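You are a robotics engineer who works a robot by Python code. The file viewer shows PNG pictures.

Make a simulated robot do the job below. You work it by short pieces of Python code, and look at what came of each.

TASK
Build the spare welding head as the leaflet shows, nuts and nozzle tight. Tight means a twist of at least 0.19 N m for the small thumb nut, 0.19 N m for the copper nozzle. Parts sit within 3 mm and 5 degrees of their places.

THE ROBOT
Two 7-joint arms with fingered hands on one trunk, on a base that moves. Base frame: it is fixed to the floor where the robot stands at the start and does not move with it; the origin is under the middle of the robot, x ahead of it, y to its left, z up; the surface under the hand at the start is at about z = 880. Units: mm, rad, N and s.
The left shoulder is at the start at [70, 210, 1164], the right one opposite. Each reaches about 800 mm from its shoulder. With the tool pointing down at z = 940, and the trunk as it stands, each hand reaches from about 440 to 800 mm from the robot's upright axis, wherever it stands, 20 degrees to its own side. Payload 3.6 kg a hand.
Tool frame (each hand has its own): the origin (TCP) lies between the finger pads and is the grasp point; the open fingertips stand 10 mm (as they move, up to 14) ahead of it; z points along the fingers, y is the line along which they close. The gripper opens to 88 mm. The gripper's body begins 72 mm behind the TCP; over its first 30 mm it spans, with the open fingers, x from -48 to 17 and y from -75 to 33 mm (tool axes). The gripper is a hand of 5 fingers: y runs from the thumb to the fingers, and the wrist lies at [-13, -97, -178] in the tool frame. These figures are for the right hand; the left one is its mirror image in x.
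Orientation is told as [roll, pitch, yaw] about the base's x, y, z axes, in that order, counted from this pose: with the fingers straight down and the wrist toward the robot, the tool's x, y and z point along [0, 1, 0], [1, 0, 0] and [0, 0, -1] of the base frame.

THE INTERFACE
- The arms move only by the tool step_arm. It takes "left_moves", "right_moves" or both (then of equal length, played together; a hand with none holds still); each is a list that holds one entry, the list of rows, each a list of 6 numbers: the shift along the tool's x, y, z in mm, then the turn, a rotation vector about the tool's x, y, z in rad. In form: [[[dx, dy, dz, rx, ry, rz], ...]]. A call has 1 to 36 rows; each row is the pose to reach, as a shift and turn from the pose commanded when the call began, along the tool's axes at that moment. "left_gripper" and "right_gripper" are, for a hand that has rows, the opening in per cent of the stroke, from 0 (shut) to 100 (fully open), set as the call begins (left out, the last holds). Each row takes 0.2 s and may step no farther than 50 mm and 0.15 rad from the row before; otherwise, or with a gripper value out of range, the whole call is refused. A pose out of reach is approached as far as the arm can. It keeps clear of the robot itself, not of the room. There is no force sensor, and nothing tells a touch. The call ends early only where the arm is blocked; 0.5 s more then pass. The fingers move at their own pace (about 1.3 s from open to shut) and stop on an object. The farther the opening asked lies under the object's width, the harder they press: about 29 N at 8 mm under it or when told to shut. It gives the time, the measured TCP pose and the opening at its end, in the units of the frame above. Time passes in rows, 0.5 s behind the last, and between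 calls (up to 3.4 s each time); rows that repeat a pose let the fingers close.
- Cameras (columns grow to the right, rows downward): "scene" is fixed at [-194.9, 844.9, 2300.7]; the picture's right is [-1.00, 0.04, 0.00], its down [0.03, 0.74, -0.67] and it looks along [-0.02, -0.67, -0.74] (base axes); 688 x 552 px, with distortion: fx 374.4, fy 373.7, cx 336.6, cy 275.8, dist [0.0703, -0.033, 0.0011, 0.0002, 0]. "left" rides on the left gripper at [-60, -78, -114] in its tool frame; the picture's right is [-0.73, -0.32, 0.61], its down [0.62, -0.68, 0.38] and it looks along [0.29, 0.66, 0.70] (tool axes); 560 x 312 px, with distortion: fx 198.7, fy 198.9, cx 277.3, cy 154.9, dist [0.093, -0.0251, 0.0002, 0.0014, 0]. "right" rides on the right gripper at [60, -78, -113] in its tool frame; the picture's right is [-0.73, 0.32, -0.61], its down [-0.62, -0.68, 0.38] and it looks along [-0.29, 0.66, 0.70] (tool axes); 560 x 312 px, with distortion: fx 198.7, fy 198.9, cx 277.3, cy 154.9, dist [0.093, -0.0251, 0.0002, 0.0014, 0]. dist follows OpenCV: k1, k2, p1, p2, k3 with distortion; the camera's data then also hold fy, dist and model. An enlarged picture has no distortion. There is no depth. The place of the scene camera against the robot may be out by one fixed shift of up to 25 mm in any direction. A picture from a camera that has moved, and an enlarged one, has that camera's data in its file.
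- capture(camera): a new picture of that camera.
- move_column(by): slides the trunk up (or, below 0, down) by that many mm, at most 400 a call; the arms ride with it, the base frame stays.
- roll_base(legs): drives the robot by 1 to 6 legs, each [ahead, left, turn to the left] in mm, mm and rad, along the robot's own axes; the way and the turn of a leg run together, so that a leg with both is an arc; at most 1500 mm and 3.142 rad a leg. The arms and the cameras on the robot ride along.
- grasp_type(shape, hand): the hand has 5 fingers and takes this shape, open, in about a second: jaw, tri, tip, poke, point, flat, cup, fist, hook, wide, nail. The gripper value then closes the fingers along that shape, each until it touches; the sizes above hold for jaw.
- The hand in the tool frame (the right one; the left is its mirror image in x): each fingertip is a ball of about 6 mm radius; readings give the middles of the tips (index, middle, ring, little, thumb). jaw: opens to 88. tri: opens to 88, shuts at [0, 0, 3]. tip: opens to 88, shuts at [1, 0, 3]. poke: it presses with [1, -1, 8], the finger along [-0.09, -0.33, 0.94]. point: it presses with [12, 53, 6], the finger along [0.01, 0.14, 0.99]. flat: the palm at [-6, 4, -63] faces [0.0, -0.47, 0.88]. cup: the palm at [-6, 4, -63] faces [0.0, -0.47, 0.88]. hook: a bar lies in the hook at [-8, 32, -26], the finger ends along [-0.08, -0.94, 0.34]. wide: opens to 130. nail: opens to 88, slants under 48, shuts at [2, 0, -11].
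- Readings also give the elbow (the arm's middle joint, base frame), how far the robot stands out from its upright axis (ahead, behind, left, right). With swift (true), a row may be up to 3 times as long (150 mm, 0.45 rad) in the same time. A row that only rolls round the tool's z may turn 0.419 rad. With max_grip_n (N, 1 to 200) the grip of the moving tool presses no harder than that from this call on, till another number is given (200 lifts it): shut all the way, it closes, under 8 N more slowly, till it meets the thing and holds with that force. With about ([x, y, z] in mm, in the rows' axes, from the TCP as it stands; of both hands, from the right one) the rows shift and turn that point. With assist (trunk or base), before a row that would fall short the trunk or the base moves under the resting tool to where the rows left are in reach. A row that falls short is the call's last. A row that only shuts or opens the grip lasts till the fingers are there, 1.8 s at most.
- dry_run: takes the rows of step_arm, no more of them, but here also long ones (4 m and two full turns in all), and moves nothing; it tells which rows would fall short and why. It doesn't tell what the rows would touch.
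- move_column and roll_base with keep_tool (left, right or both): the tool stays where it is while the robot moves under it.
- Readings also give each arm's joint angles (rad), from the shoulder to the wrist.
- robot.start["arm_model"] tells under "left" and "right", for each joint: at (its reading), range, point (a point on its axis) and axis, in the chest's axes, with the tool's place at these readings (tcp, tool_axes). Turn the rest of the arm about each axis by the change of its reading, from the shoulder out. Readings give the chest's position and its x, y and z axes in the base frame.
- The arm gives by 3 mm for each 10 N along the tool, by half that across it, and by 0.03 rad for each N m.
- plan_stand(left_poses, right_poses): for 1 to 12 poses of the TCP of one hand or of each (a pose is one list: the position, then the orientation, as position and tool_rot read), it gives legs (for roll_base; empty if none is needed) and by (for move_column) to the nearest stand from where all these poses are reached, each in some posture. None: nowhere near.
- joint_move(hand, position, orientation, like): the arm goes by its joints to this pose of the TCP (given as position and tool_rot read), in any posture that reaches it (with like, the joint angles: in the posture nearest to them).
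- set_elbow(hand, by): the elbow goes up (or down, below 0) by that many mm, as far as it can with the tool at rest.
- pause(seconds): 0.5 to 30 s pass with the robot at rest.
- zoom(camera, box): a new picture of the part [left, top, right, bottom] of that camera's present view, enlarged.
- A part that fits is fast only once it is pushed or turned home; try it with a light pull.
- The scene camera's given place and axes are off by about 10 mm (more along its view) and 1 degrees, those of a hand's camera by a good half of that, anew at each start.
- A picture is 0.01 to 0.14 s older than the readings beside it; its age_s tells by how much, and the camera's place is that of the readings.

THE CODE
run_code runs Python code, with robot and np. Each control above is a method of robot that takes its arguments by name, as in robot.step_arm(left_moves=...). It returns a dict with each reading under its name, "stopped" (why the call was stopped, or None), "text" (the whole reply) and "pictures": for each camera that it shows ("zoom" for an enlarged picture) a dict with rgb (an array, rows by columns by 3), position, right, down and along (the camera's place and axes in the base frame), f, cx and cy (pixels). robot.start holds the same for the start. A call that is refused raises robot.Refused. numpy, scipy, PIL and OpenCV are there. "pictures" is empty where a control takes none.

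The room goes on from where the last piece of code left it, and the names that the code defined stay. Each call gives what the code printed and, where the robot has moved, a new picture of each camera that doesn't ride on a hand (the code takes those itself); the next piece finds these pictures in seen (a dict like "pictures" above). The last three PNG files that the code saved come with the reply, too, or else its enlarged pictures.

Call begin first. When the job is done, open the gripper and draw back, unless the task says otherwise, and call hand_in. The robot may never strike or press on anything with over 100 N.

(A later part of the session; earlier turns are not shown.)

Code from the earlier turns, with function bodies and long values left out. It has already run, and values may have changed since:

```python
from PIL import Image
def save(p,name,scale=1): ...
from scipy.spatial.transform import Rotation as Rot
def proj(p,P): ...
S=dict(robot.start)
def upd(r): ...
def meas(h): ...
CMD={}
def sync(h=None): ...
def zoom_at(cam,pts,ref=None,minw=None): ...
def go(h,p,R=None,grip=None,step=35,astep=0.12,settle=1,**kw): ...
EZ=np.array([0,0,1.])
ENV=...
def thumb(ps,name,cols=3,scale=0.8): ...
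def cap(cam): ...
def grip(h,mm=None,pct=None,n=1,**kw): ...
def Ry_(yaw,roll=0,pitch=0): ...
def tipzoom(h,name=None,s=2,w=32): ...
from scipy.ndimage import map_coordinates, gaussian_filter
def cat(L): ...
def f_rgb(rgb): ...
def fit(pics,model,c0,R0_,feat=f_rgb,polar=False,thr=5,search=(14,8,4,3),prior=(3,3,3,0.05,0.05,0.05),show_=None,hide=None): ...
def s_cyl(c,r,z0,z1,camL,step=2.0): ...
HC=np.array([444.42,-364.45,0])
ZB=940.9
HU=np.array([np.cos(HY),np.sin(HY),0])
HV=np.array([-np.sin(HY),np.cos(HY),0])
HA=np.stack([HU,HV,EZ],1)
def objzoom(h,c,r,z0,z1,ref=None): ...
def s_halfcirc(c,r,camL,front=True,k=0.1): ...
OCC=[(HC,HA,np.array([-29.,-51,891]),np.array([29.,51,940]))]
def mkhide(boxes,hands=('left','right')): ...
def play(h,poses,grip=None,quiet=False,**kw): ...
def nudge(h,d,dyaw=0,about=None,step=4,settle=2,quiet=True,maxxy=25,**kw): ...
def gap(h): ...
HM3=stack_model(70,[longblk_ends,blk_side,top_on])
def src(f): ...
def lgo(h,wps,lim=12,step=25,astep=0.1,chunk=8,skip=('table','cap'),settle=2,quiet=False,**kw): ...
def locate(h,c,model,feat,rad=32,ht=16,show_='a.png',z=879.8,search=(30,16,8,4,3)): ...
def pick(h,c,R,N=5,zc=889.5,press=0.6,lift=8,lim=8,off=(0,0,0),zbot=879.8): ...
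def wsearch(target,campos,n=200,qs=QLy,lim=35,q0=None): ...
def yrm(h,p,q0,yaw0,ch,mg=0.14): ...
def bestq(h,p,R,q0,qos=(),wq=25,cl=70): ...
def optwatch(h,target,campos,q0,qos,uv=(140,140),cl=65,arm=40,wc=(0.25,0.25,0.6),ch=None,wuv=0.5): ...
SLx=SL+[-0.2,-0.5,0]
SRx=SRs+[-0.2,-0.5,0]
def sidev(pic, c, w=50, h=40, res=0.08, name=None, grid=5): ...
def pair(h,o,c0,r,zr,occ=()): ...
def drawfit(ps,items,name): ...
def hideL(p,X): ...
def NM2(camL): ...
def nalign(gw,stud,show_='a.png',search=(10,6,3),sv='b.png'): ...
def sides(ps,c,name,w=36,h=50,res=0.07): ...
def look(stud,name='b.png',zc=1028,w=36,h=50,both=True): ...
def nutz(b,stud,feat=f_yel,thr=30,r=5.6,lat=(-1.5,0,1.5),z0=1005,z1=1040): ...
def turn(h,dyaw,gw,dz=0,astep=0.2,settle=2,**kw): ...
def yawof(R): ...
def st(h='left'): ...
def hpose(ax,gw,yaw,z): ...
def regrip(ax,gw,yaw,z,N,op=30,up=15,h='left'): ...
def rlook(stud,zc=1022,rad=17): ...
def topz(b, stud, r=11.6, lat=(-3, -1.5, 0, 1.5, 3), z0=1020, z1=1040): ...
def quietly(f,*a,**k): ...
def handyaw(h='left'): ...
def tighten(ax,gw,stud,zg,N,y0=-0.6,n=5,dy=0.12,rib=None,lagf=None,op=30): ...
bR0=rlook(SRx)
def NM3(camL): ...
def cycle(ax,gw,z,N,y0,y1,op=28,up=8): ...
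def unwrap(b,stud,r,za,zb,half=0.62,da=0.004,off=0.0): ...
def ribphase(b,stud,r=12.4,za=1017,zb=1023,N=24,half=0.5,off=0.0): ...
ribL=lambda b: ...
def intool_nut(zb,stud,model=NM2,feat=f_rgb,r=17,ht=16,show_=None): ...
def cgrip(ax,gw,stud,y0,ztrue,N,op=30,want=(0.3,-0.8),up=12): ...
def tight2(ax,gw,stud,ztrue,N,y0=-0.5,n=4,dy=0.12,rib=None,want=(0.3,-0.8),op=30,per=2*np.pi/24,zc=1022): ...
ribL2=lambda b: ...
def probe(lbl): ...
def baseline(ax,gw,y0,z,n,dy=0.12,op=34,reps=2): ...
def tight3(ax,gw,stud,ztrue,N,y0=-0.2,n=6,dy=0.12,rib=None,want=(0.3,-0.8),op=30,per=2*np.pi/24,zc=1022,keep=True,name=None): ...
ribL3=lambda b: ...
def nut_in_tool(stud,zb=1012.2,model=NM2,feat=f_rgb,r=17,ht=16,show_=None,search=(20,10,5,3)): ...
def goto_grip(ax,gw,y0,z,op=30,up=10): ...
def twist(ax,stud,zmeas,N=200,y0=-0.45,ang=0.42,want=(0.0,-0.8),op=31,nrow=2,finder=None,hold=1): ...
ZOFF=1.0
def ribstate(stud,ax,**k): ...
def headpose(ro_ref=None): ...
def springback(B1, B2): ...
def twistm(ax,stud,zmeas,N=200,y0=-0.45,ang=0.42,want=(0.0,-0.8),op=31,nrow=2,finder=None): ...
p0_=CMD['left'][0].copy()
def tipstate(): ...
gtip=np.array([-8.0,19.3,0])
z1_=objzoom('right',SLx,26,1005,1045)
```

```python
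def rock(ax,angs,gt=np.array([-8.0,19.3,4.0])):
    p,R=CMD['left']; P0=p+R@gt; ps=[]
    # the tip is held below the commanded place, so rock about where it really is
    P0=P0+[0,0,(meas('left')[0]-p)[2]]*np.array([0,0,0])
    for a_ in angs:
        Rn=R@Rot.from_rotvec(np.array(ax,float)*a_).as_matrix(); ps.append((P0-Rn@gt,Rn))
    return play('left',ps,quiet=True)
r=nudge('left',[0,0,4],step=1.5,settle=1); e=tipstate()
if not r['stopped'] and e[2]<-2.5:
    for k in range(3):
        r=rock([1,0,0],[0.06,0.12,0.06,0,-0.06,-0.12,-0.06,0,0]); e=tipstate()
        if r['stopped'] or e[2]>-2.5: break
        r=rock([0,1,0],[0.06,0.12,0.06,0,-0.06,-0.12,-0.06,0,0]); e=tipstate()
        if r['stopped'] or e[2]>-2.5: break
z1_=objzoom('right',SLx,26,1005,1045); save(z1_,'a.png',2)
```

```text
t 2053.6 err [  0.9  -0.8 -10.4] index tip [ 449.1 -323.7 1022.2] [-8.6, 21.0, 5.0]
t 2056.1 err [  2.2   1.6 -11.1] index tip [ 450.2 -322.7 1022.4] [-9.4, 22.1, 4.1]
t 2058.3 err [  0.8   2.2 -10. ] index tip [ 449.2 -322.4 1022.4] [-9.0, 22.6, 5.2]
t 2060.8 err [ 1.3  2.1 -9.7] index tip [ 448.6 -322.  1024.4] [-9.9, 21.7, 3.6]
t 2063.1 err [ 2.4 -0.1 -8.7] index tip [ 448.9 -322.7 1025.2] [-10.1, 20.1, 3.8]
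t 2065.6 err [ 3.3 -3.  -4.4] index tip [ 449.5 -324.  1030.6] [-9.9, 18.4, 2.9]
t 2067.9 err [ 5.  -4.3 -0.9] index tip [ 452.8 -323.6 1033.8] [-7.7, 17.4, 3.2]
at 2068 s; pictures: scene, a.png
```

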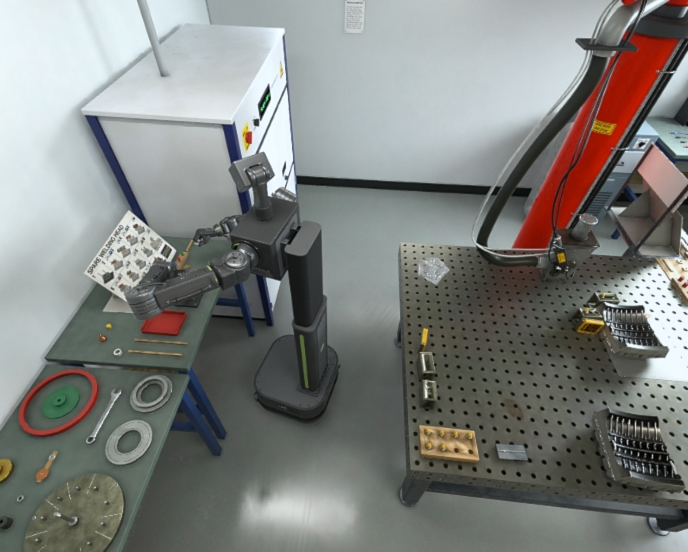

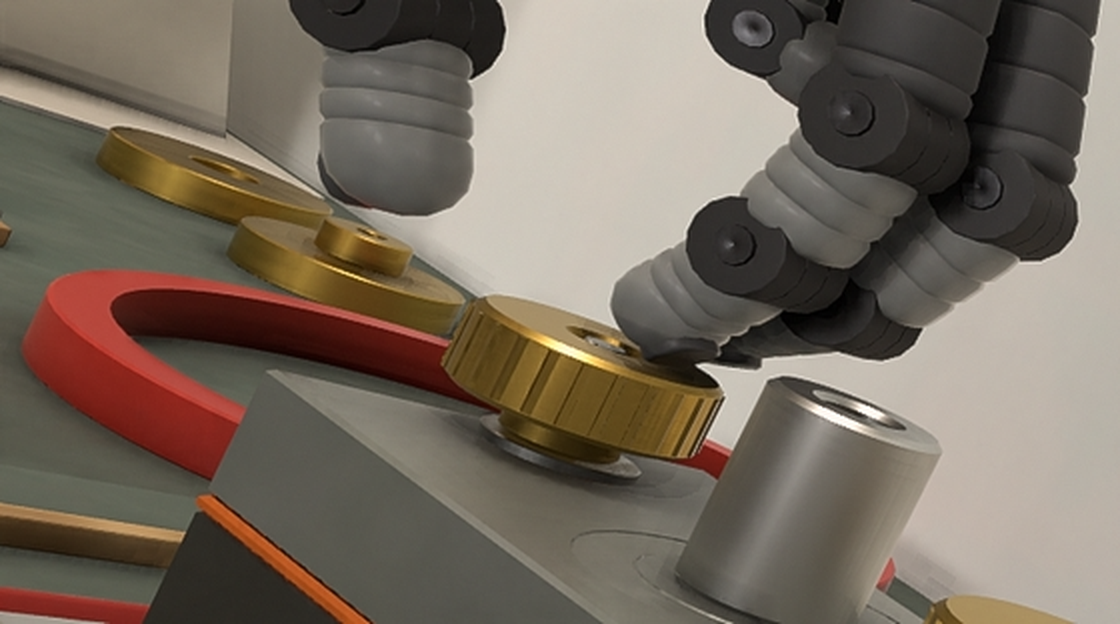

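```python
nudge('left',[0,0,20],step=4,settle=2); tipstate(); sync('left'); grip('left',32,n=2,max_grip_n=200)
bL=rlook(SLx); bR=rlook(SRx)
print('L rib %.3f top %.2f'%(ribphase(bL,SLx),topz(bL,SLx)),' R rib %.3f top %.2f (was %.3f %.2f)'%(ribphase(bR,SRx),topz(bR,SRx),ribphase(bR0,SRx),topz(bR0,SRx)))
ims=[sidev(bL,np.r_[SLx[:2],1020],36,30,0.06,None,2),sidev(bR,np.r_[SRx[:2],1020],36,30,0.06,None,2)]; Image.fromarray(np.hstack([np.array(i) for i in ims])).save('a.png')
z_=zoom_at('right',[HC+HU*a+HV*b+EZ*c for a in(-46,26) for b in(-78,78) for c in(900,1035)]); save(z_,'b.png',2)
```

```text
t 2069.7 err [ 4.3 -4.3 -0.7] index tip [ 452.1 -323.6 1054. ] [-7.7, 17.4, 3.2]
left opening 31.8 [[-8.5, 22.0, 2.7], [6.8, 21.4, 3.0], [-0.7, -21.6, 2.6]]
L rib 0.027 top 1025.68  R rib 0.103 top 1025.36 (was 0.077 1025.08)
at 2070 s; pictures: scene, a.png, b.png
```

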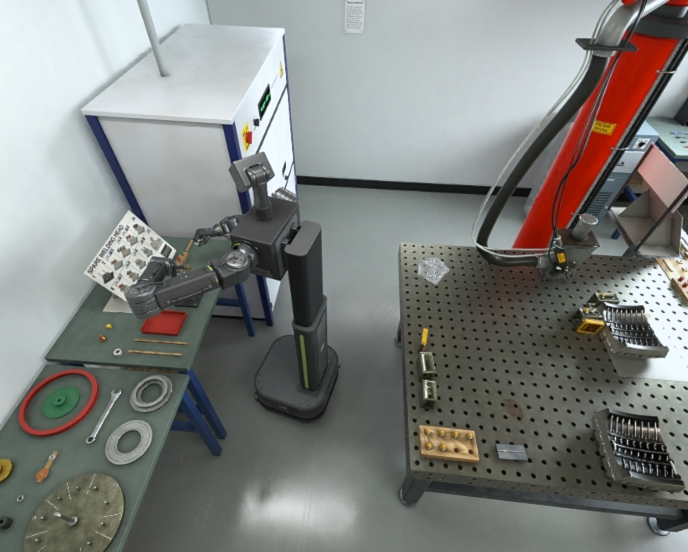

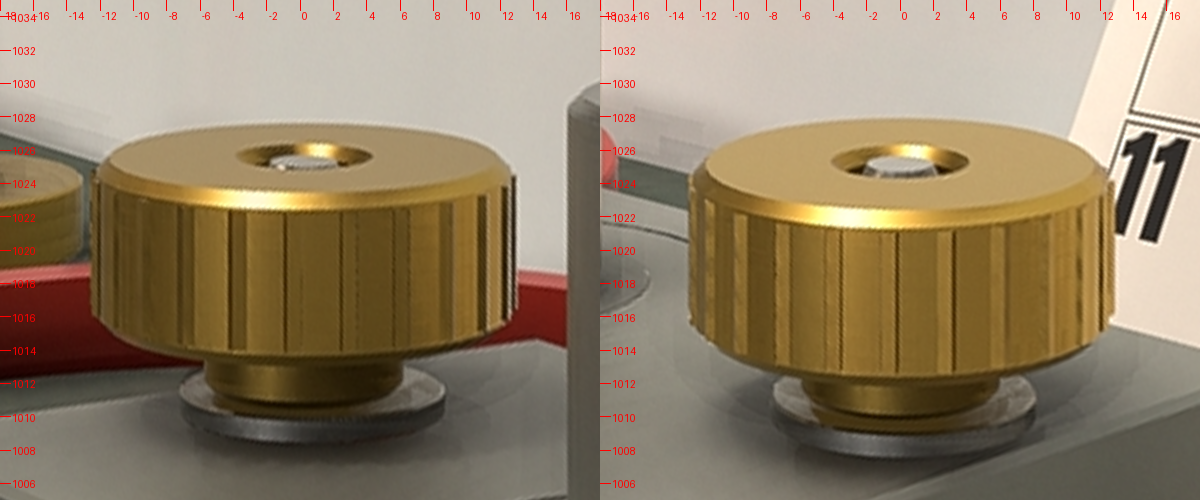

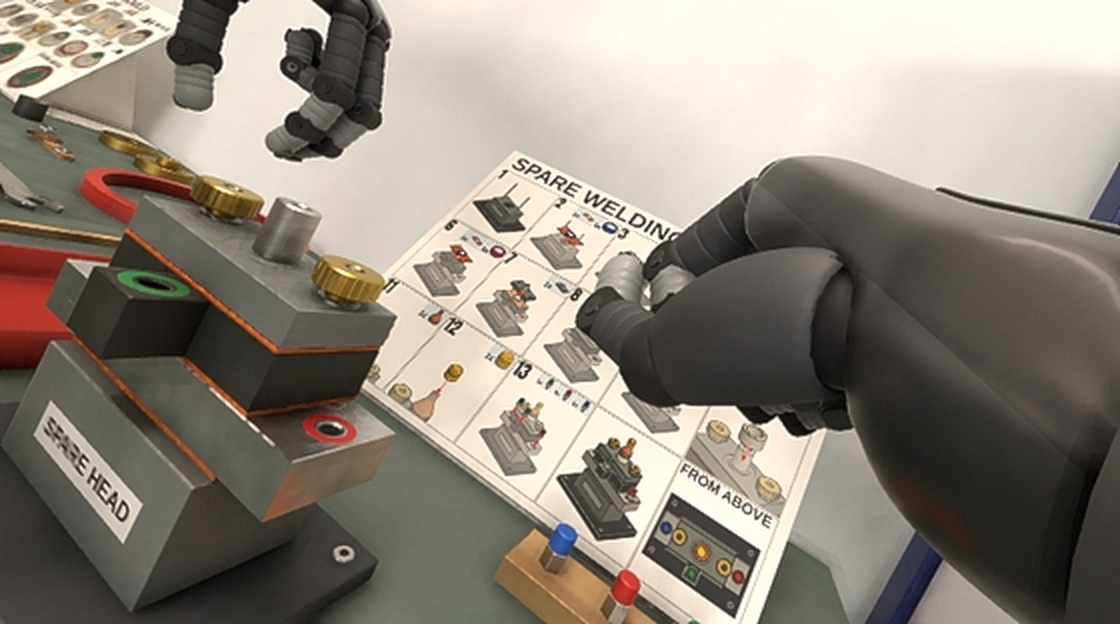

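```python
def twistm(ax,stud,zmeas,N=18,y0=-0.45,ang=0.42,want=(0.0,-0.8),op=31,nrow=3,finder=None,gmin=26.5,meas_=True):
    goto_grip(ax,np.array(want),y0,zmeas+ZOFF,op)
    for i in range(2):
        g,tt,info=(finder or nut_in_tool)(stud); e=CMD['left'][1]@np.r_[g[:2]-want,0]; e[2]=np.clip(zmeas-tt[2],-2,2)*(abs(zmeas-tt[2])>1.2)
        if np.linalg.norm(e)<0.8: break
        e=e*min(1,3/np.linalg.norm(e)); nudge('left',e*0.8,step=2,settle=2)
    grip('left',pct=0,n=3,max_grip_n=N); g0=gap('left'); z0=meas('left')[0][2]
    if g0<gmin: grip('left',op,n=2,max_grip_n=200); return 'bad grip %.1f'%g0
    p,R=CMD['left']; r=upd(robot.step_arm(left_moves=[[[0,0,0,0,0,float(ang*min(i,nrow)/nrow)] for i in range(1,nrow+2+meas_)]]))
    if r['stopped']: sync('left'); raise RuntimeError(r['stopped'])
    CMD['left']=(p,R@Rot.from_rotvec([0,0,ang]).as_matrix())
    F=np.array(S['left_fingertips'])[[0,1,4],:2]; g1=gap('left'); B1=headpose() if meas_ else None
    grip('left',op,n=3,max_grip_n=200); e=meas('left')[0]-CMD['left'][0]
    assert np.linalg.norm(e)<7,('hand displaced',e)
    msg='z %.1f gap %.1f>%.1f F %s'%(z0,g0,g1,F.tolist())
    if meas_: d,rv=springback(B1,headpose()); msg+=' shift %s rot %s => %.2f Nm'%(d.round(1),rv.round(4),rv[2]/0.03)
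    return msg
sync('left'); p_,R_=hpose(SLx,np.array([0,-0.8]),yawof(CMD['left'][1]),1046); go('left',p_,R_,step=6,settle=2,quiet=True)
AXL=SLx[:2].copy()+[0.5,0.5]; ZOFF=0.0
quietly(goto_grip,AXL,np.array([0,-0.8]),-0.45,1036,31); st(); print(nut_in_tool(SLx)[:2])
quietly(goto_grip,AXL,np.array([0,-0.8]),-0.45,1026,31,10); st(); print(nut_in_tool(SLx,show_='a.png')[:2])
ph,tz,b=ribstate(SLx,AXL); print('rib %.3f top %.2f'%(ph,tz)); sides((b,),np.r_[SLx[:2],1022],'b.png',44,40)
```

```text
t 2075.5 tcp [ 452.4 -322.5 1035.3] cmd [ 450.9 -323.2 1036. ] yaw -0.443 cmd -0.450 gap 44.5 q [ 1.54  0.85 -1.93  2.23  0.63 -1.22  1.58]
(array([-1.561, -2.386, 23.078]), array([ 452.4, -322.5, 1035.3]))
t 2078.0 tcp [ 451.6 -325.  1024.8] cmd [ 450.9 -323.2 1026. ] yaw -0.443 cmd -0.450 gap 44.5 q [ 1.51  0.84 -1.93  2.22  0.6  -1.22  1.59]
(array([ 0.645, -2.15 , 12.591]), array([ 451.6, -325. , 1024.8]))
rib 0.031 top 1025.64
at 2078 s; pictures: scene, a.png, b.png
```

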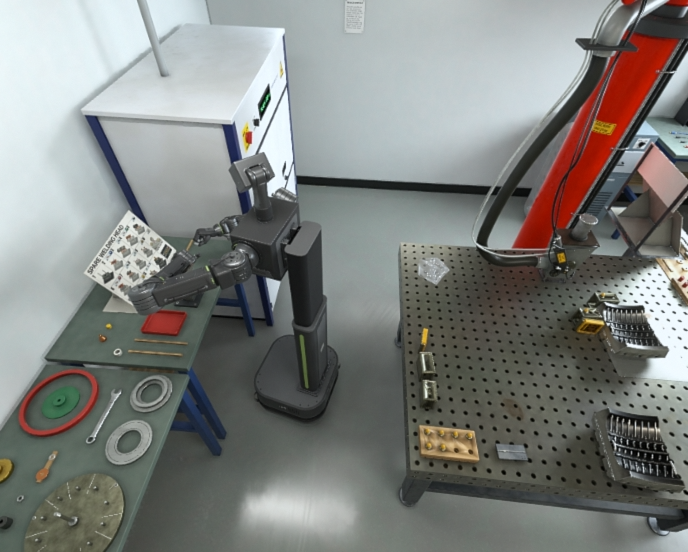

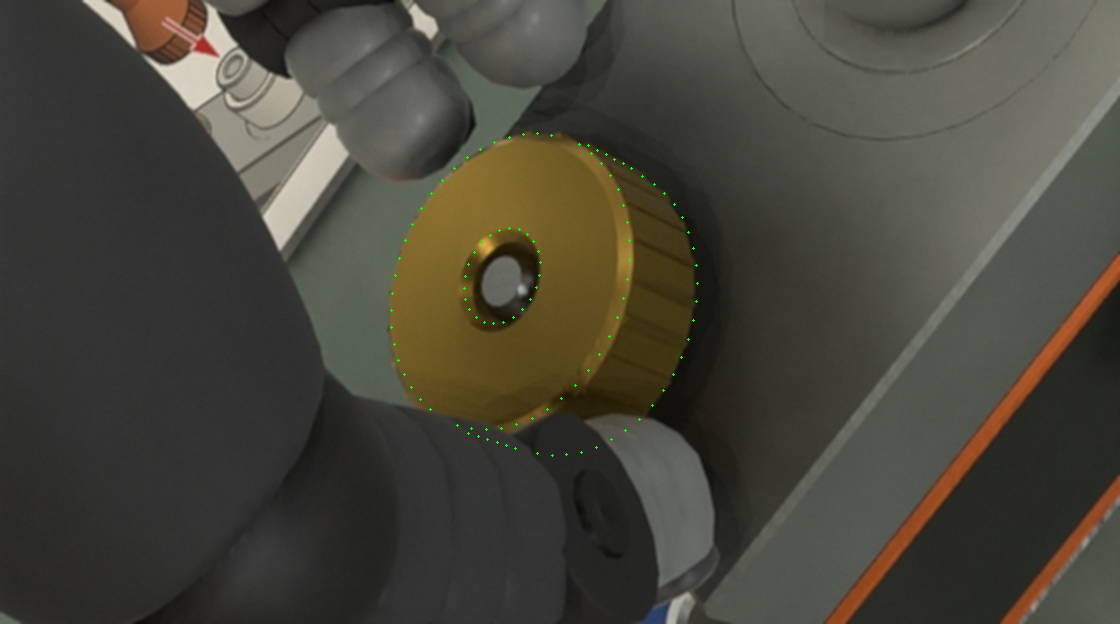

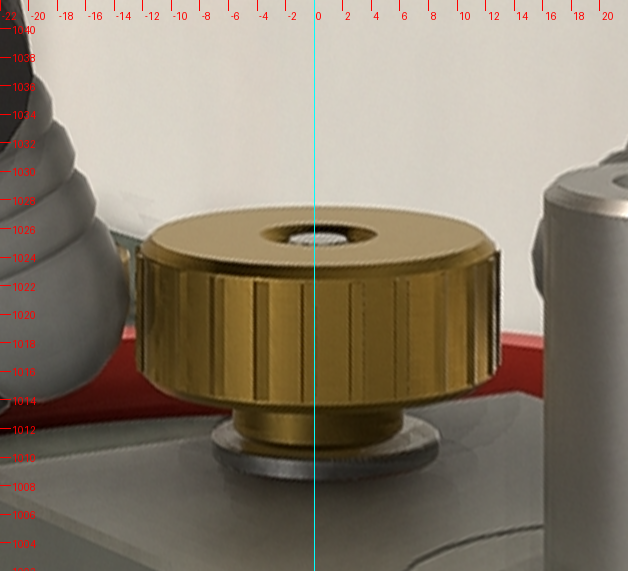

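```python
for ang_ in (0.0,0.42,0.42):
    print(ang_,quietly(twistm,AXL,SLx,1024.6,ang=ang_))
    quietly(goto_grip,AXL,np.array([0,-0.8]),-0.45,1025.5,31); p2,tz,b=ribstate(SLx,AXL); print('   rib %.3f top %.2f'%(p2,tz))
sides((b,),np.r_[SLx[:2],1022],'b.png',44,40)
```

```text
0.0 z 1025.3 gap 28.8>28.9 F [[-7.1, 13.3], [7.8, 13.1], [-0.3, -15.7]] shift [-0.3  0.  -0.1] rot [ 0.001 -0.     0.001] => 0.04 Nm
   rib 0.018 top 1025.64
0.42 bad grip 20.6
   rib 0.092 top 1025.64
0.42 z 1023.8 gap 29.6>27.8 F [[-7.2, 12.7], [7.7, 12.1], [-3.7, -15.4]] shift [ 2.  -1.6  2.1] rot [-0.    -0.     0.001] => 0.03 Nm
   rib -0.095 top 1025.60
at 2104 s; pictures: scene, b.png
```

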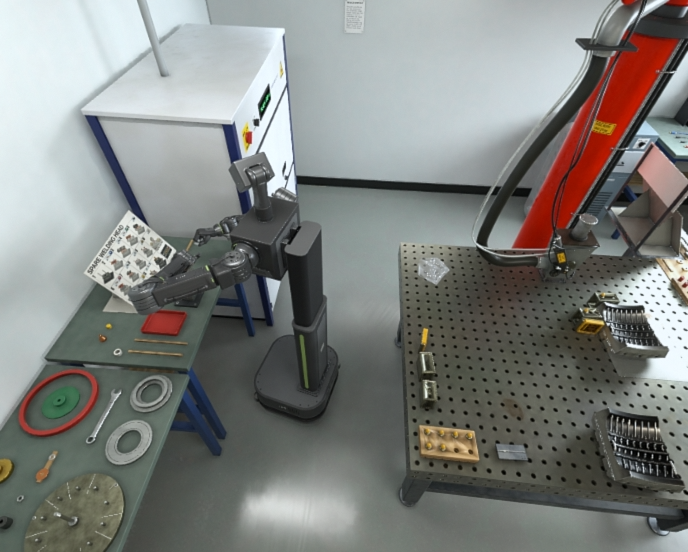

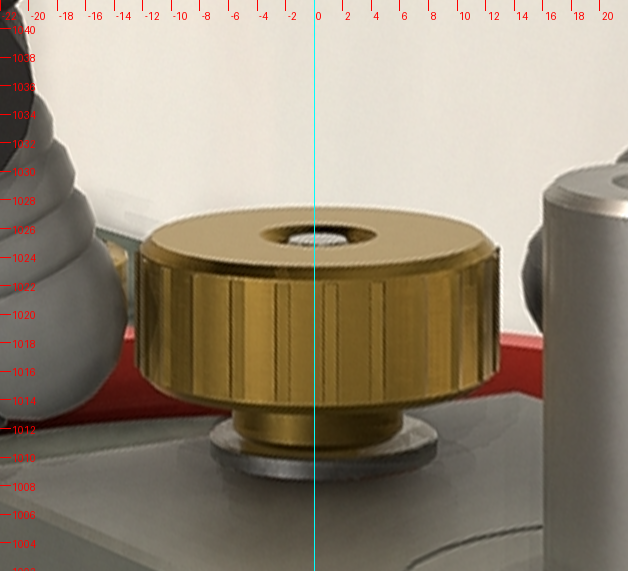

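```python
def centre(stud,zmeas,want,finder=None):
    for i in range(3):
        g,tt,info=(finder or nut_in_tool)(stud); e=CMD['left'][1]@np.r_[g[:2]-want,0]; e[2]=np.clip(zmeas-tt[2],-2,2)*(abs(zmeas-tt[2])>1.2)
        if np.linalg.norm(e)<0.9: break
        e=e*min(1,3/np.linalg.norm(e)); nudge('left',e*0.7,step=2,settle=2)
    return g
def softgrip(N,gmin=27):
    grip('left',pct=0,n=3,max_grip_n=5); g0=gap('left')
    if g0<gmin: return False,g0,g0
    if N>5: grip('left',pct=0,n=2,max_grip_n=N)
    return gap('left')>gmin-1.5,g0,gap('left')
def truepos():
    B=headpose(); c,R,info=fit([B],HM3,HC+[0,0,ZB],HA,search=(10,6,3,2),prior=(3,3,3,1e-4,1e-4,1e-4),hide=mkhide(OCC,('left',))); return B['tcp'][0]+HC+[0,0,ZB]-c
def pulltest(stud,ax,N,z=1023.8,steps=9,dz=1.2):
    goto_grip(ax,np.array([0,-0.8]),-0.5,z+0.5,31); g=centre(stud,z,(0,-0.8)); ok=softgrip(N); out=['g %s %s'%(g[:2].round(1),ok)]
    if not ok[0]: grip('left',31,n=2,max_grip_n=200); return out
    z0=truepos()[2]; c0=CMD['left'][0][2]
    for i in range(steps):
        nudge('left',[0,0,dz],step=2,settle=1); zt=truepos()[2]; out.append('cmd %.1f hand %.1f defl %.1f gap %.1f'%(CMD['left'][0][2]-c0,zt-z0,CMD['left'][0][2]-c0-(zt-z0),gap('left')))
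        if zt-z0>3.2: break
    grip('left',31,n=2,max_grip_n=200); out.append('released: hand %.1f'%(truepos()[2]-z0))
    return out
for N_ in (10,):
    print(*quietly(pulltest,SLx,AXL,N_),sep='\n')
save(objzoom('right',SLx,26,1005,1045),'a.png',2)
```

```text
g [-1.3  0. ] (True, 31.8, 31.0)
cmd 1.2 hand 0.3 defl 0.9 gap 31.0
cmd 2.4 hand 2.0 defl 0.4 gap 31.6
cmd 3.6 hand 1.9 defl 1.7 gap 31.8
cmd 4.8 hand 2.3 defl 2.5 gap 31.8
cmd 6.0 hand 2.8 defl 3.2 gap 31.8
cmd 7.2 hand 3.2 defl 4.0 gap 31.8
cmd 8.4 hand 5.2 defl 3.2 gap 31.6
released: hand 8.9
at 2117 s; pictures: scene, a.png
```

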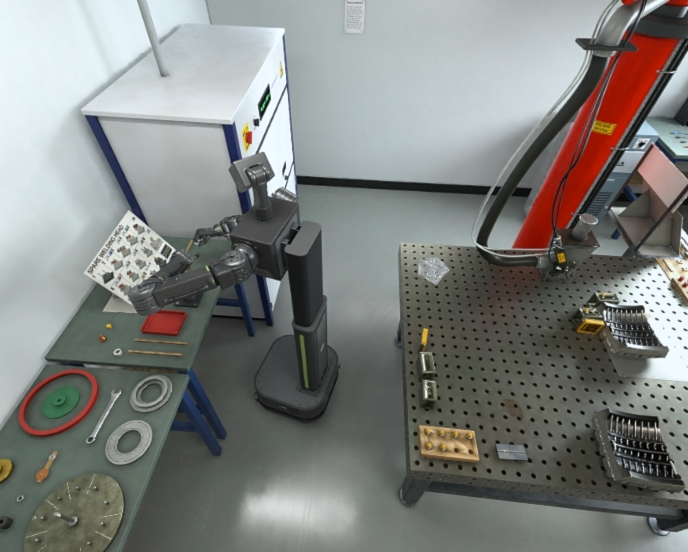

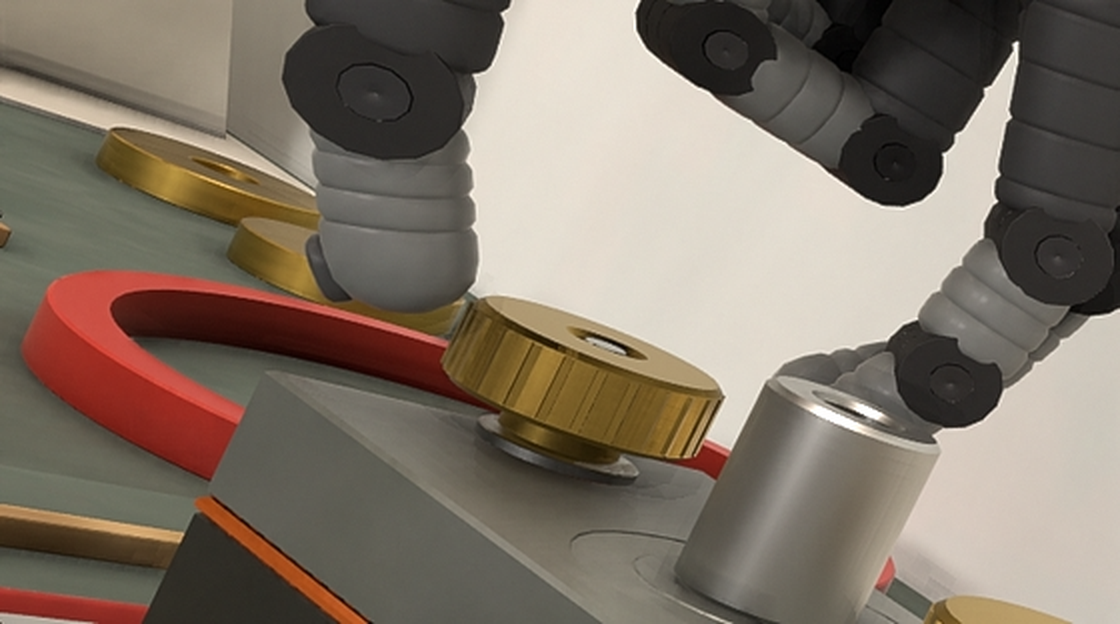

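```python
def twist4(ax,stud,zmeas,N=20,y0=-0.45,ang=0.45,want=(0.0,-0.8),op=31,nrow=3,finder=None,gmin=27):
    g=centre(stud,zmeas,want,finder); ok=softgrip(N,gmin); z0=meas('left')[0][2]
    if not ok[0]: grip('left',op,n=2,max_grip_n=200); return 'bad grip %s'%(ok,)
    p,R=CMD['left']; r=upd(robot.step_arm(left_moves=[[[0,0,0,0,0,float(ang*min(i,nrow)/nrow)] for i in range(1,nrow+2)]]))
    if r['stopped']: sync('left'); raise RuntimeError(r['stopped'])
    CMD['left']=(p,R@Rot.from_rotvec([0,0,ang]).as_matrix()); F=np.array(S['left_fingertips'])[[0,1,4],:2]; g1=gap('left')
    grip('left',op,n=2,max_grip_n=200); e=meas('left')[0]-CMD['left'][0]; assert np.linalg.norm(e)<7,('hand displaced',e)
    return 'g %s z %.1f gap %.1f,%.1f>%.1f F %s'%(g[:2].round(1),z0,ok[1],ok[2],g1,F.tolist())
def tightloop(ax,stud,zmeas,N,n,y0=-0.45,ang=0.45,stop=2,**k):
    W_=np.array([0,-0.8]); quietly(goto_grip,ax,W_,y0,zmeas+0.5,31); ph,tz,b=ribstate(stud,ax); print('rib %.3f top %.2f'%(ph,tz)); still=0
    for i in range(n):
        msg=quietly(twist4,ax,stud,zmeas,N,y0,ang,**k); quietly(goto_grip,ax,W_,y0,zmeas+0.5,31); p2,tz,b=ribstate(stud,ax); d=((ph-p2)+0.04)%0.2618-0.04; ph=p2
        print('adv %.3f top %.2f'%(d,tz),msg); still=still+1 if abs(d)<0.025 and not msg.startswith('bad') else 0
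        if still>=stop: break
    return b
b=tightloop(AXL,SLx,1024.3,20,6); sides((b,),np.r_[SLx[:2],1022],'b.png',44,40)
```

```text
rib -0.095 top 1025.60
adv 0.019 top 1025.60 g [ 0.5 -1.7] z 1024.2 gap 31.6,28.6>28.6 F [[-8.2, 12.5], [7.6, 13.3], [-2.1, -15.7]]
adv 0.016 top 1025.56 g [-1.3  0.1] z 1023.9 gap 32.0,28.8>26.9 F [[-8.1, 11.6], [9.3, 11.4], [-4.7, -15.4]]
at 2140 s; pictures: scene, b.png
```

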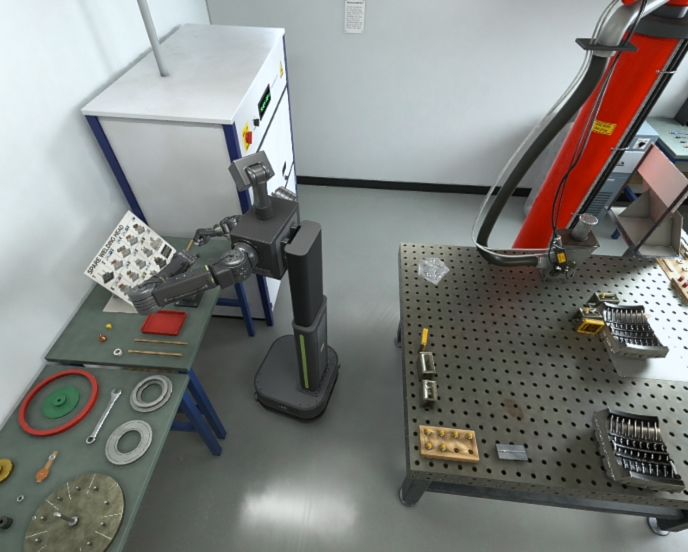

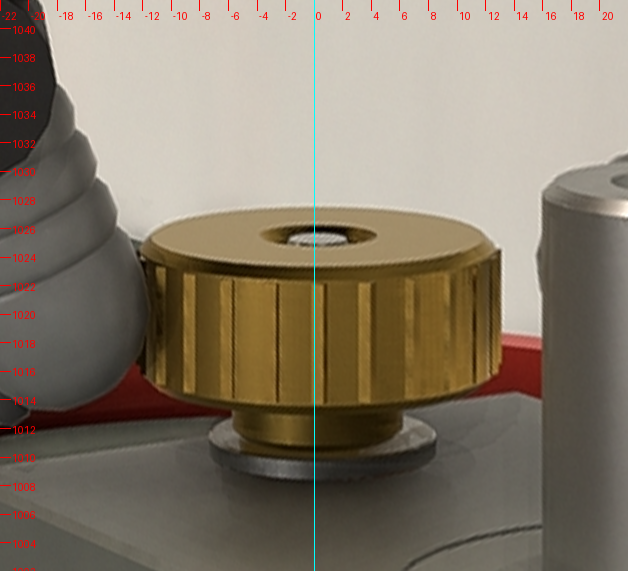

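```python
def rimz(b,c,r,lat,z0,z1):
    c=np.r_[c[:2],0]; d=c-b['position']; d[2]=0; d/=np.linalg.norm(d); rt=np.array([d[1],-d[0],0]); rgb=np.asarray(b['rgb']).astype(float); F=gaussian_filter(rgb[...,2],0.7); zs=np.arange(z1,z0,-0.02); out=[]
    for l in lat:
        X=c+d*np.sqrt(r*r-l*l)+rt*l+zs[:,None]*EZ; uv=proj(b,X); v=map_coordinates(F,[uv[:,1],uv[:,0]],order=3,prefilter=False); g=v[:-20]-v[20:]; k=np.where(g>0.5*g.max())[0][0]; k=k+np.argmax(g[k:k+25])
        j=np.arange(max(0,k-22),min(len(g),k+23)); w=np.maximum(g[j]-0.35*g[k],0); out.append((w*zs[j+10]).sum()/w.sum())
    return float(np.median(out))
def gauge(stud,n=2):
    o=[]; ro=cap('right')
    for i in range(n):
        b=objzoom('right',(stud+HC)/2*[1,1,0],27,1022,1038,ro)
        o.append(rimz(b,stud,11.6,np.linspace(-5,3,17),1023,1030)-rimz(b,HC,8.3,np.linspace(-4,4,17),1032,1039))
    return round(float(np.mean(o)),3)
def lifted(ax,z=1050): 
    p,R=CMD['left']; go('left',np.r_[p[:2],z],R,step=8,settle=2,quiet=True)
lifted(AXL,1062); print([gauge(SLx,1) for i in range(4)],[gauge(SRx,1) for i in range(4)])
save(objzoom('right',(SLx+HC)/2*[1,1,0],27,1022,1038),'a.png',2)
```

```text
[-7.912, -7.908, -7.914, -7.909] [-8.117, -8.114, -8.143, -8.111]
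at 2142 s; pictures: scene, a.png
```

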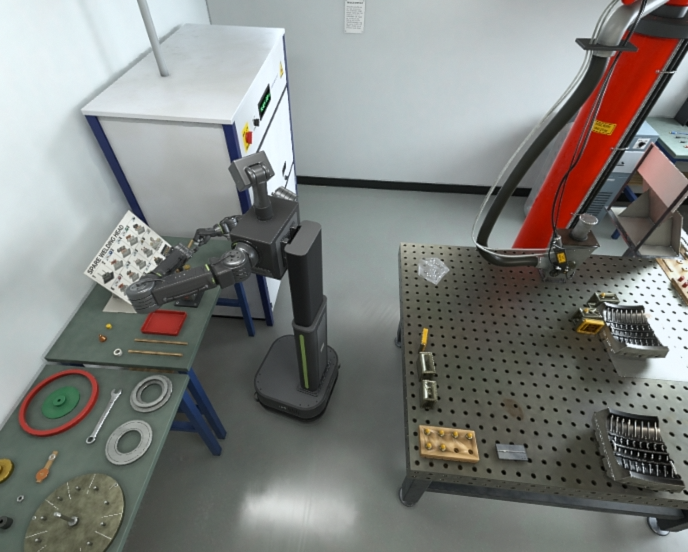

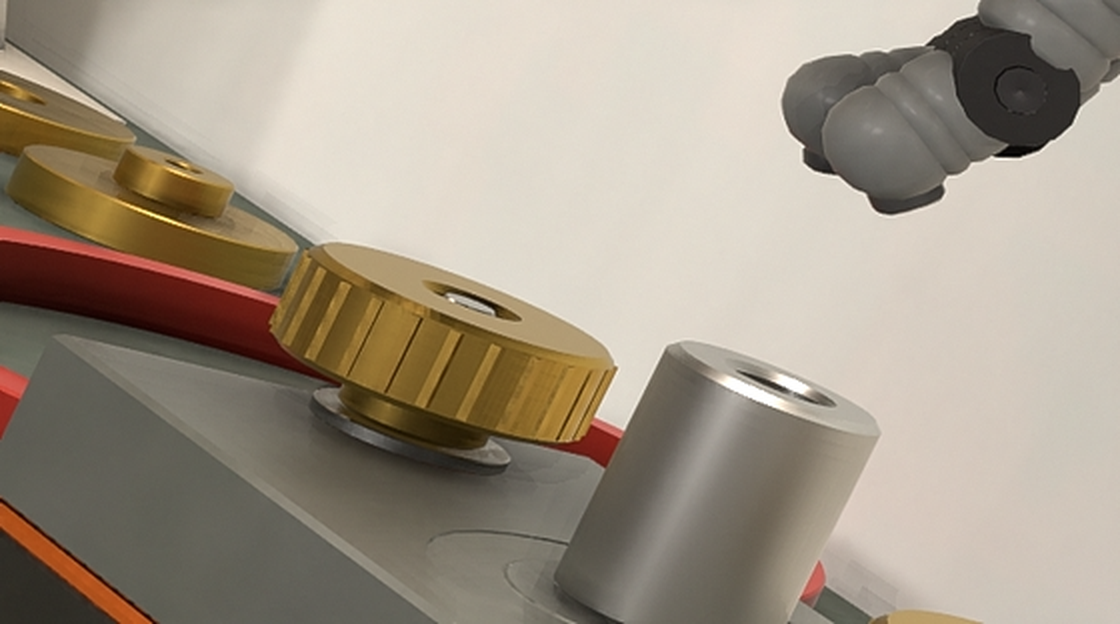

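```python
def tightloop(ax,stud,zmeas,N,n,y0=-0.4,ang=0.56,stop=2,nrow=4,**k):
    W_=np.array([0,-0.8]); lifted(ax,1058); ph,_,b=ribstate(stud,ax); g0=gauge(stud); print('rib %.3f gauge %.3f'%(ph,g0)); still=0
    for i in range(n):
        p,R=CMD['left']; ya=yawof(R); m=max(1,int(np.ceil(abs(y0-ya)/0.14)))
        ps=[hpose(ax,W_,ya+(y0-ya)*j/m,1058) for j in range(1,m+1)]+[hpose(ax,W_,y0,z_) for z_ in (1050,1042,1034,1029,zmeas+0.5,zmeas+0.5,zmeas+0.5)]
        r=play('left',ps,quiet=True); assert not r['stopped']
        msg=quietly(twist4,ax,stud,zmeas,N,y0,ang,nrow=nrow,**k); lifted(ax,1058); p2,_,b=ribstate(stud,ax); g1=gauge(stud); dz=(g0-g1)*2*np.pi; d=ph-p2; d+=np.round((dz-d)/0.2618)*0.2618; ph=p2; g0=g1
        print('adv %.3f (by height %.2f) gauge %.3f'%(d,dz,g1),msg); still=still+1 if abs(d)<0.03 and not msg.startswith('bad') else 0
        if still>=stop: break
    return b
b=tightloop(AXL,SLx,1024.3,20,5); sides((b,),np.r_[SLx[:2],1022],'b.png',44,40)
```

```text
rib 0.130 gauge -7.919
adv 0.060 (by height -0.03) gauge -7.915 g [ 0.4 -0.7] z 1024.4 gap 32.5,28.9>27.9 F [[-5.8, 12.3], [8.4, 13.2], [-5.2, -15.1]]
adv 2.627 (by height 2.73) gauge -8.349 g [ 0.6 -1.3] z 1024.5 gap 32.5,28.7>27.4 F [[-5.3, 13.1], [7.6, 8.4], [-6.8, -16.6]]
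adv -2.613 (by height -2.72) gauge -7.916 g [ 0.1 -2. ] z 1024.2 gap 32.1,29.3>27.4 F [[-8.3, 12.3], [7.0, 12.3], [-6.0, -15.1]]
adv 0.261 (by height 0.23) gauge -7.953 g [ 0.  -0.2] z 1025.3 gap 31.7,28.5>26.9 F [[-6.5, 12.0], [8.2, 12.5], [-6.8, -14.6]]
adv -0.263 (by height -0.20) gauge -7.921 g [ 0.1 -1.3] z 1025.2 gap 30.8,29.9>27.1 F [[-5.6, 13.8], [7.8, 8.8], [-8.3, -15.8]]
at 2196 s; pictures: scene, b.png
```

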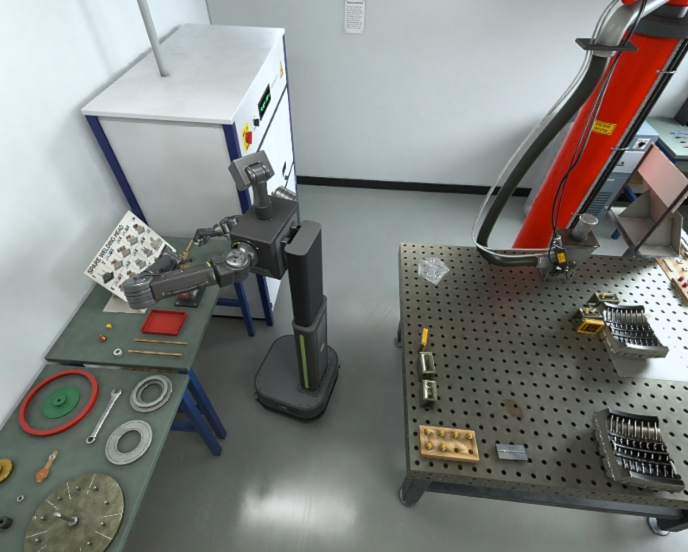

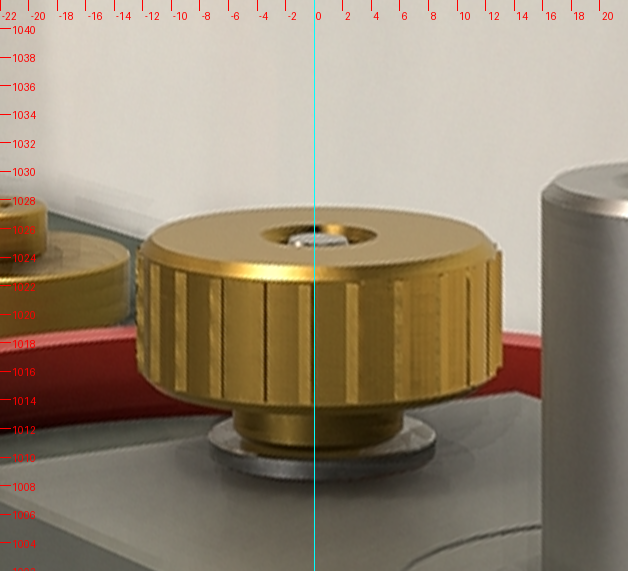

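```python
RIBL=ribphase(b,SLx); print('L rib',RIBL)
sync('left'); p_,R_=hpose(SRx,np.array([0,-0.8]),-0.6,1060); lgo('left',[(np.r_[CMD['left'][0][:2],1066],CMD['left'][1]),(np.r_[p_[:2],1066],R_)],lim=12,step=15)
AXR=SRx[:2]+[0.5,0.5]
b=tightloop(AXR,SRx,1024.3,20,3,y0=-0.5,ang=0.52); sides((b,),np.r_[SRx[:2],1022],'b.png',44,40); RIBR=ribphase(b,SRx); print(RIBR)
```

```text
L rib 0.057533286561833125
left t 2197.9 W [ 112.6  356.1 1067.2] err [-0.1 -0.3  1.2] gap 45.0 q [ 1.69  0.58 -1.99  2.1   0.78 -1.12  1.58] {'studL': 34.4, 'studR': 34.4, 'stub': 23.2}
rib 0.101 gauge -8.133
adv 6.033 (by height 6.13) gauge -9.109 g [-1.5 -3.3] z 1024.9 gap 31.1,27.8>24.4 F [[-7.3, 10.1], [8.9, 13.8], [-5.2, -12.4]]
adv -0.264 (by height -0.36) gauge -9.052 g [-0.8  1.2] z 1023.9 gap 32.1,27.9>29.6 F [[-8.6, 11.2], [7.3, 10.6], [-5.5, -18.7]]
adv 0.256 (by height 0.38) gauge -9.113 g [-0.1 -2.5] z 1023.2 gap 30.7,29.1>28.8 F [[-8.1, 12.5], [7.7, 11.0], [-6.3, -17.0]]
0.09767318297600473
at 2235 s; pictures: scene, b.png
```

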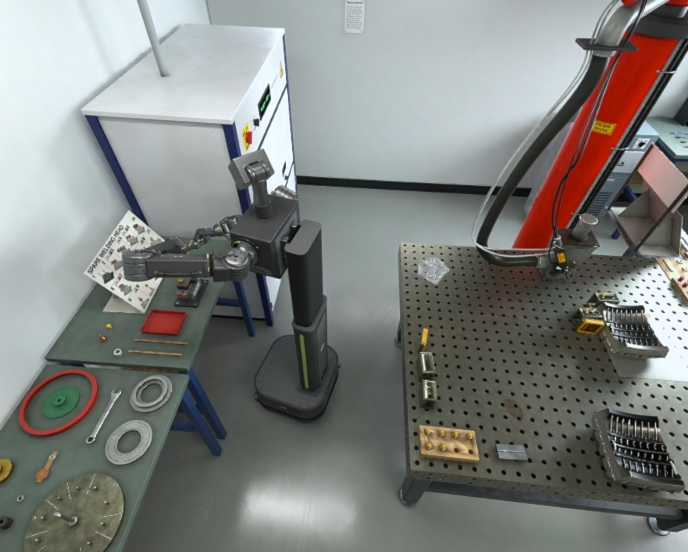

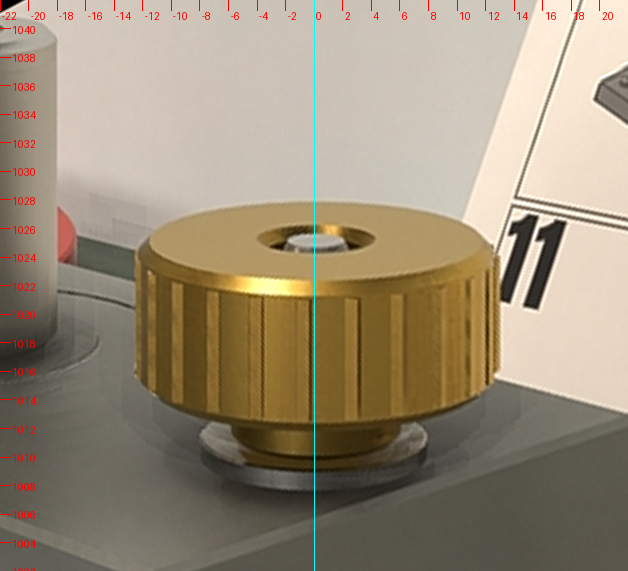

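```python
for nm_,c_ in (('nutL',SLx),('nutR',SRx)): ENV[nm_]=(np.r_[c_[:2],1011.],HA,np.array([-12.5,-12.5,0]),np.array([12.5,12.5,14.5]))
sync('left'); grip('left',42,n=1,max_grip_n=200); RG0=np.array([677,-42,879.8])
lgo('left',[(np.r_[CMD['left'][0][:2],1085],Ry_(-0.7)),(np.array([540,-250,1085]),Ry_(-0.4)),(np.array([640,-60,990]),Ry_(-0.1))],lim=20,step=30)
zr1=objzoom('left',RG0,25,879,900)
lgo('left',[(np.r_[RG0[:2],932],Ry_(-0.1))],lim=20,step=30)
zr2=objzoom('left',RG0,25,879,900)
thumb([zr1,zr2],'a.png',2,1.3)
```

```text
left opening 40.7 [[-7.9, 27.4, 3.0], [7.5, 27.4, 2.7], [0.0, -26.5, 2.0]]
left t 2242.5 W [266.2 725.5 987.7] err [ 0.3 -1.4 -2.3] gap 53.9 q [ 1.61  1.22 -2.16  1.58  0.89 -0.58  1.13] {'studR': 36.1, 'stub': 27.6, 'nutR': 32.7, 'arm': 40.4}
left t 2243.7 W [300.7 748.5 928. ] err [ 0.5 -1.2 -4. ] gap 53.9 q [ 1.42  1.05 -2.14  1.23  1.05 -0.36  1.01] {}
at 2244 s; pictures: scene, a.png
```

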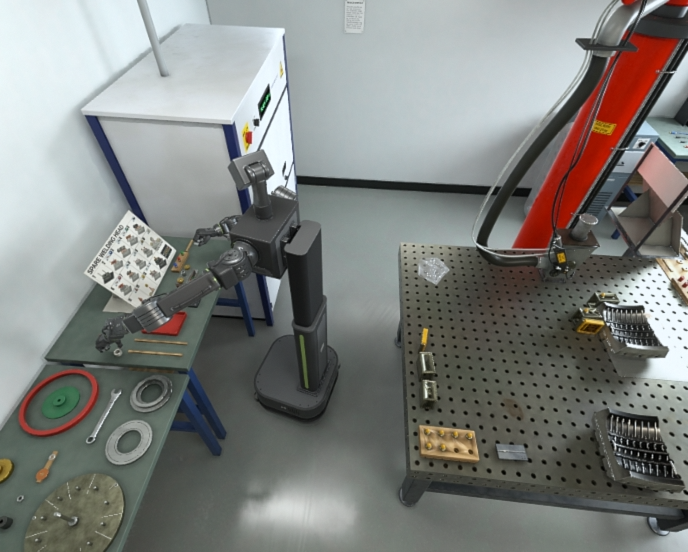

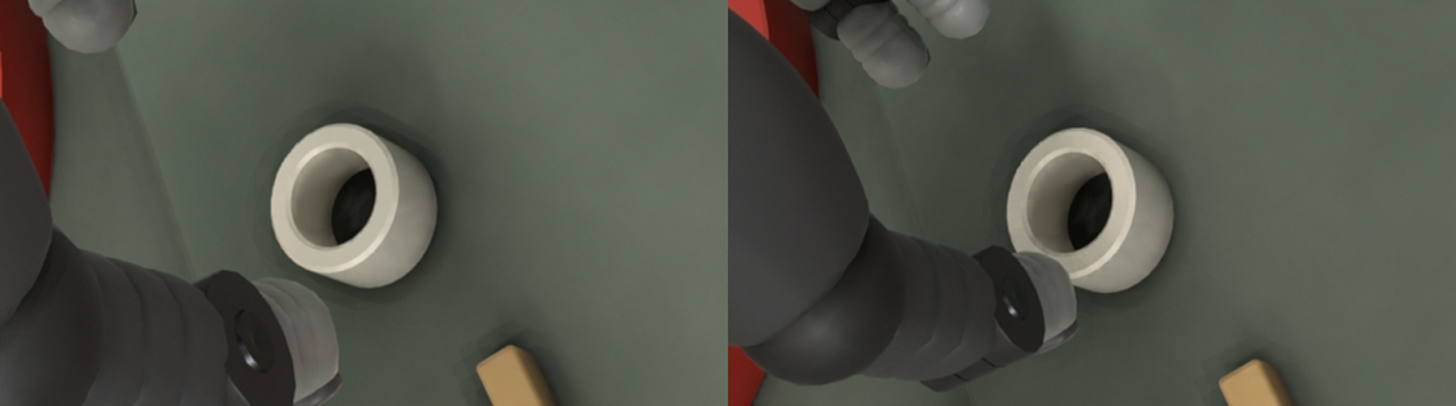

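```python
def ringmodel(r,h,ri):
    def m(camL):
        L=[s_halfcirc([0,0,h-0.4],r-0.2,camL,False),s_halfcirc([0,0,0.5],r-0.1,camL,True)]
        if np.linalg.norm(camL[:2])>r*1.5: L.append(s_cyl((0,0),r,1,h-1,camL,1.2))
        if np.arctan2(camL[2]-h,np.linalg.norm(camL[:2]))>0.45: L+=[s_halfcirc([0,0,h-0.5],ri,camL,True,0.3),s_halfcirc([0,0,0.5],ri,camL,False,0.75)]
        return cat(L)
    return m
hl=mkhide([],('left',)); hid=lambda p,X: hl(p,X) if p is zr2 else np.zeros(len(X),bool)
best_=[]
for r_ in (12,12.5,13,13.5,14):
    for h_ in (14,15,16,17):
        for ri_ in (8.3,8.8,9.3):
            c2,_,info=fit([zr1,zr2],ringmodel(r_,h_,ri_),RG0,np.eye(3),f_rgb,False,6,search=(24,12,6,3),prior=(6,6,0.01,1e-4,1e-4,1e-4),hide=hid)
            best_.append((round(sum(i[1] for i in info)/r_,2),r_,h_,ri_,c2.round(1),info))
best_.sort(key=lambda x:-x[0]); print(*best_[:6],sep='\n')
_,r_,h_,ri_,cR,_=best_[0]; RM=ringmodel(r_,h_,ri_)
cR,_,info=fit([zr1,zr2],RM,cR,np.eye(3),f_rgb,False,6,search=(6,3),prior=(6,6,0.01,1e-4,1e-4,1e-4),show_='a.png',hide=hid)
b=rlook(HC,1024); sides((b,),np.r_[HC[:2],1022],'b.png',36,36)
```

```text
(8.07, 14, 16, 9.3, array([677.5, -40.6, 879.8]), [(100, 100), (23, 13)])
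(6.36, 14, 16, 8.3, array([677.5, -40.6, 879.8]), [(96, 76), (30, 13)])
(6.36, 14, 16, 8.8, array([677.5, -40.6, 879.8]), [(100, 76), (26, 13)])
(6.14, 14, 17, 9.3, array([676.9, -40.9, 879.8]), [(102, 71), (27, 15)])
(5.64, 14, 15, 9.3, array([677.7, -40.4, 879.8]), [(98, 68), (25, 11)])
(5.26, 13.5, 17, 9.3, array([674.6, -42.1, 879.8]), [(41, 16), (87, 55)])
at 2244 s; pictures: a.png, b.png
```

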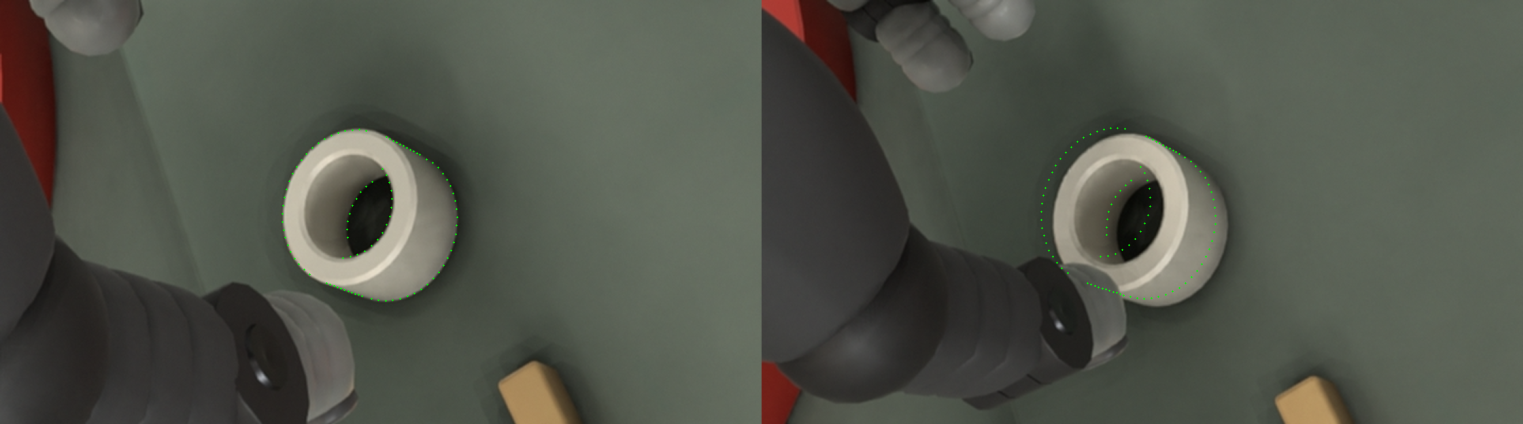

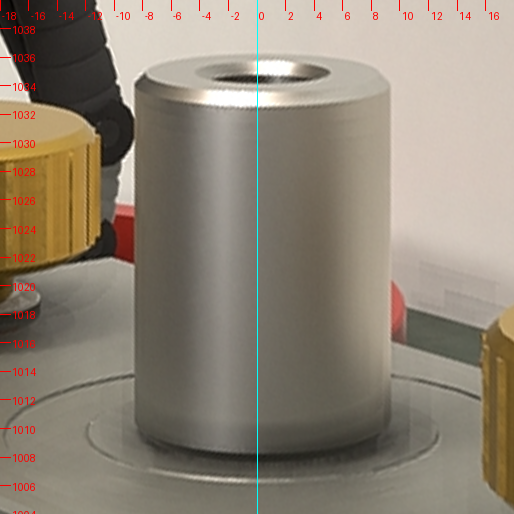

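```python
grip('left',39,n=1); sync('left')
lgo('left',[(np.r_[cR[:2]+[-3,2],925],Ry_(-0.5))],lim=20,step=20,settle=5)
cR=locate('left',cR,RM,f_rgb,rad=25,ht=20,search=(24,12,6,3),show_='b.png')
gR=pick('left',cR,Ry_(-0.5),N=5,zc=892.0,press=0,off=(0.3,-1,0),lift=6)
z1_=tipzoom('left',w=30); upd(robot.pause(seconds=6)); z2_=tipzoom('left',w=30); print(gap('left'),S['left_fingertips']); thumb([z1_,z2_],'a.png',2,1.3)
```

```text
left opening 39.4 [[-7.3, 24.9, 4.1], [8.4, 24.8, 3.2], [0.1, -25.9, 2.2]]
left t 2246.8 W [295.7 751.5 928.9] err [-1.5 -1.   3.9] gap 50.8 q [ 1.2   1.09 -1.82  1.09  1.94 -0.34 -0.35] {}
found [676.6 -41.8 879.8] [299.6 749.7 879.8] moved [-0.9 -1.3  0. ] [(98, 95)]
descend: bias [-1.2  1.9  3.2] now [676.9 -40.9 891.3] cmd [677.3 -42.6 892. ]
left opening 20.1 [[-6.7, 14.3, 4.1], [6.9, 16.6, 3.3], [-0.3, -19.1, 2.1]]
gap 34.6 nominal [ 1.8 -1.4 13.1]
33.0 [[-8.9, 12.1, 3.3], [6.6, 15.6, 3.1], [21.2, -4.0, -54.4], [30.7, -6.3, -58.2], [-0.3, -19.1, 2.1]]
at 2261 s; pictures: scene, b.png, a.png
```

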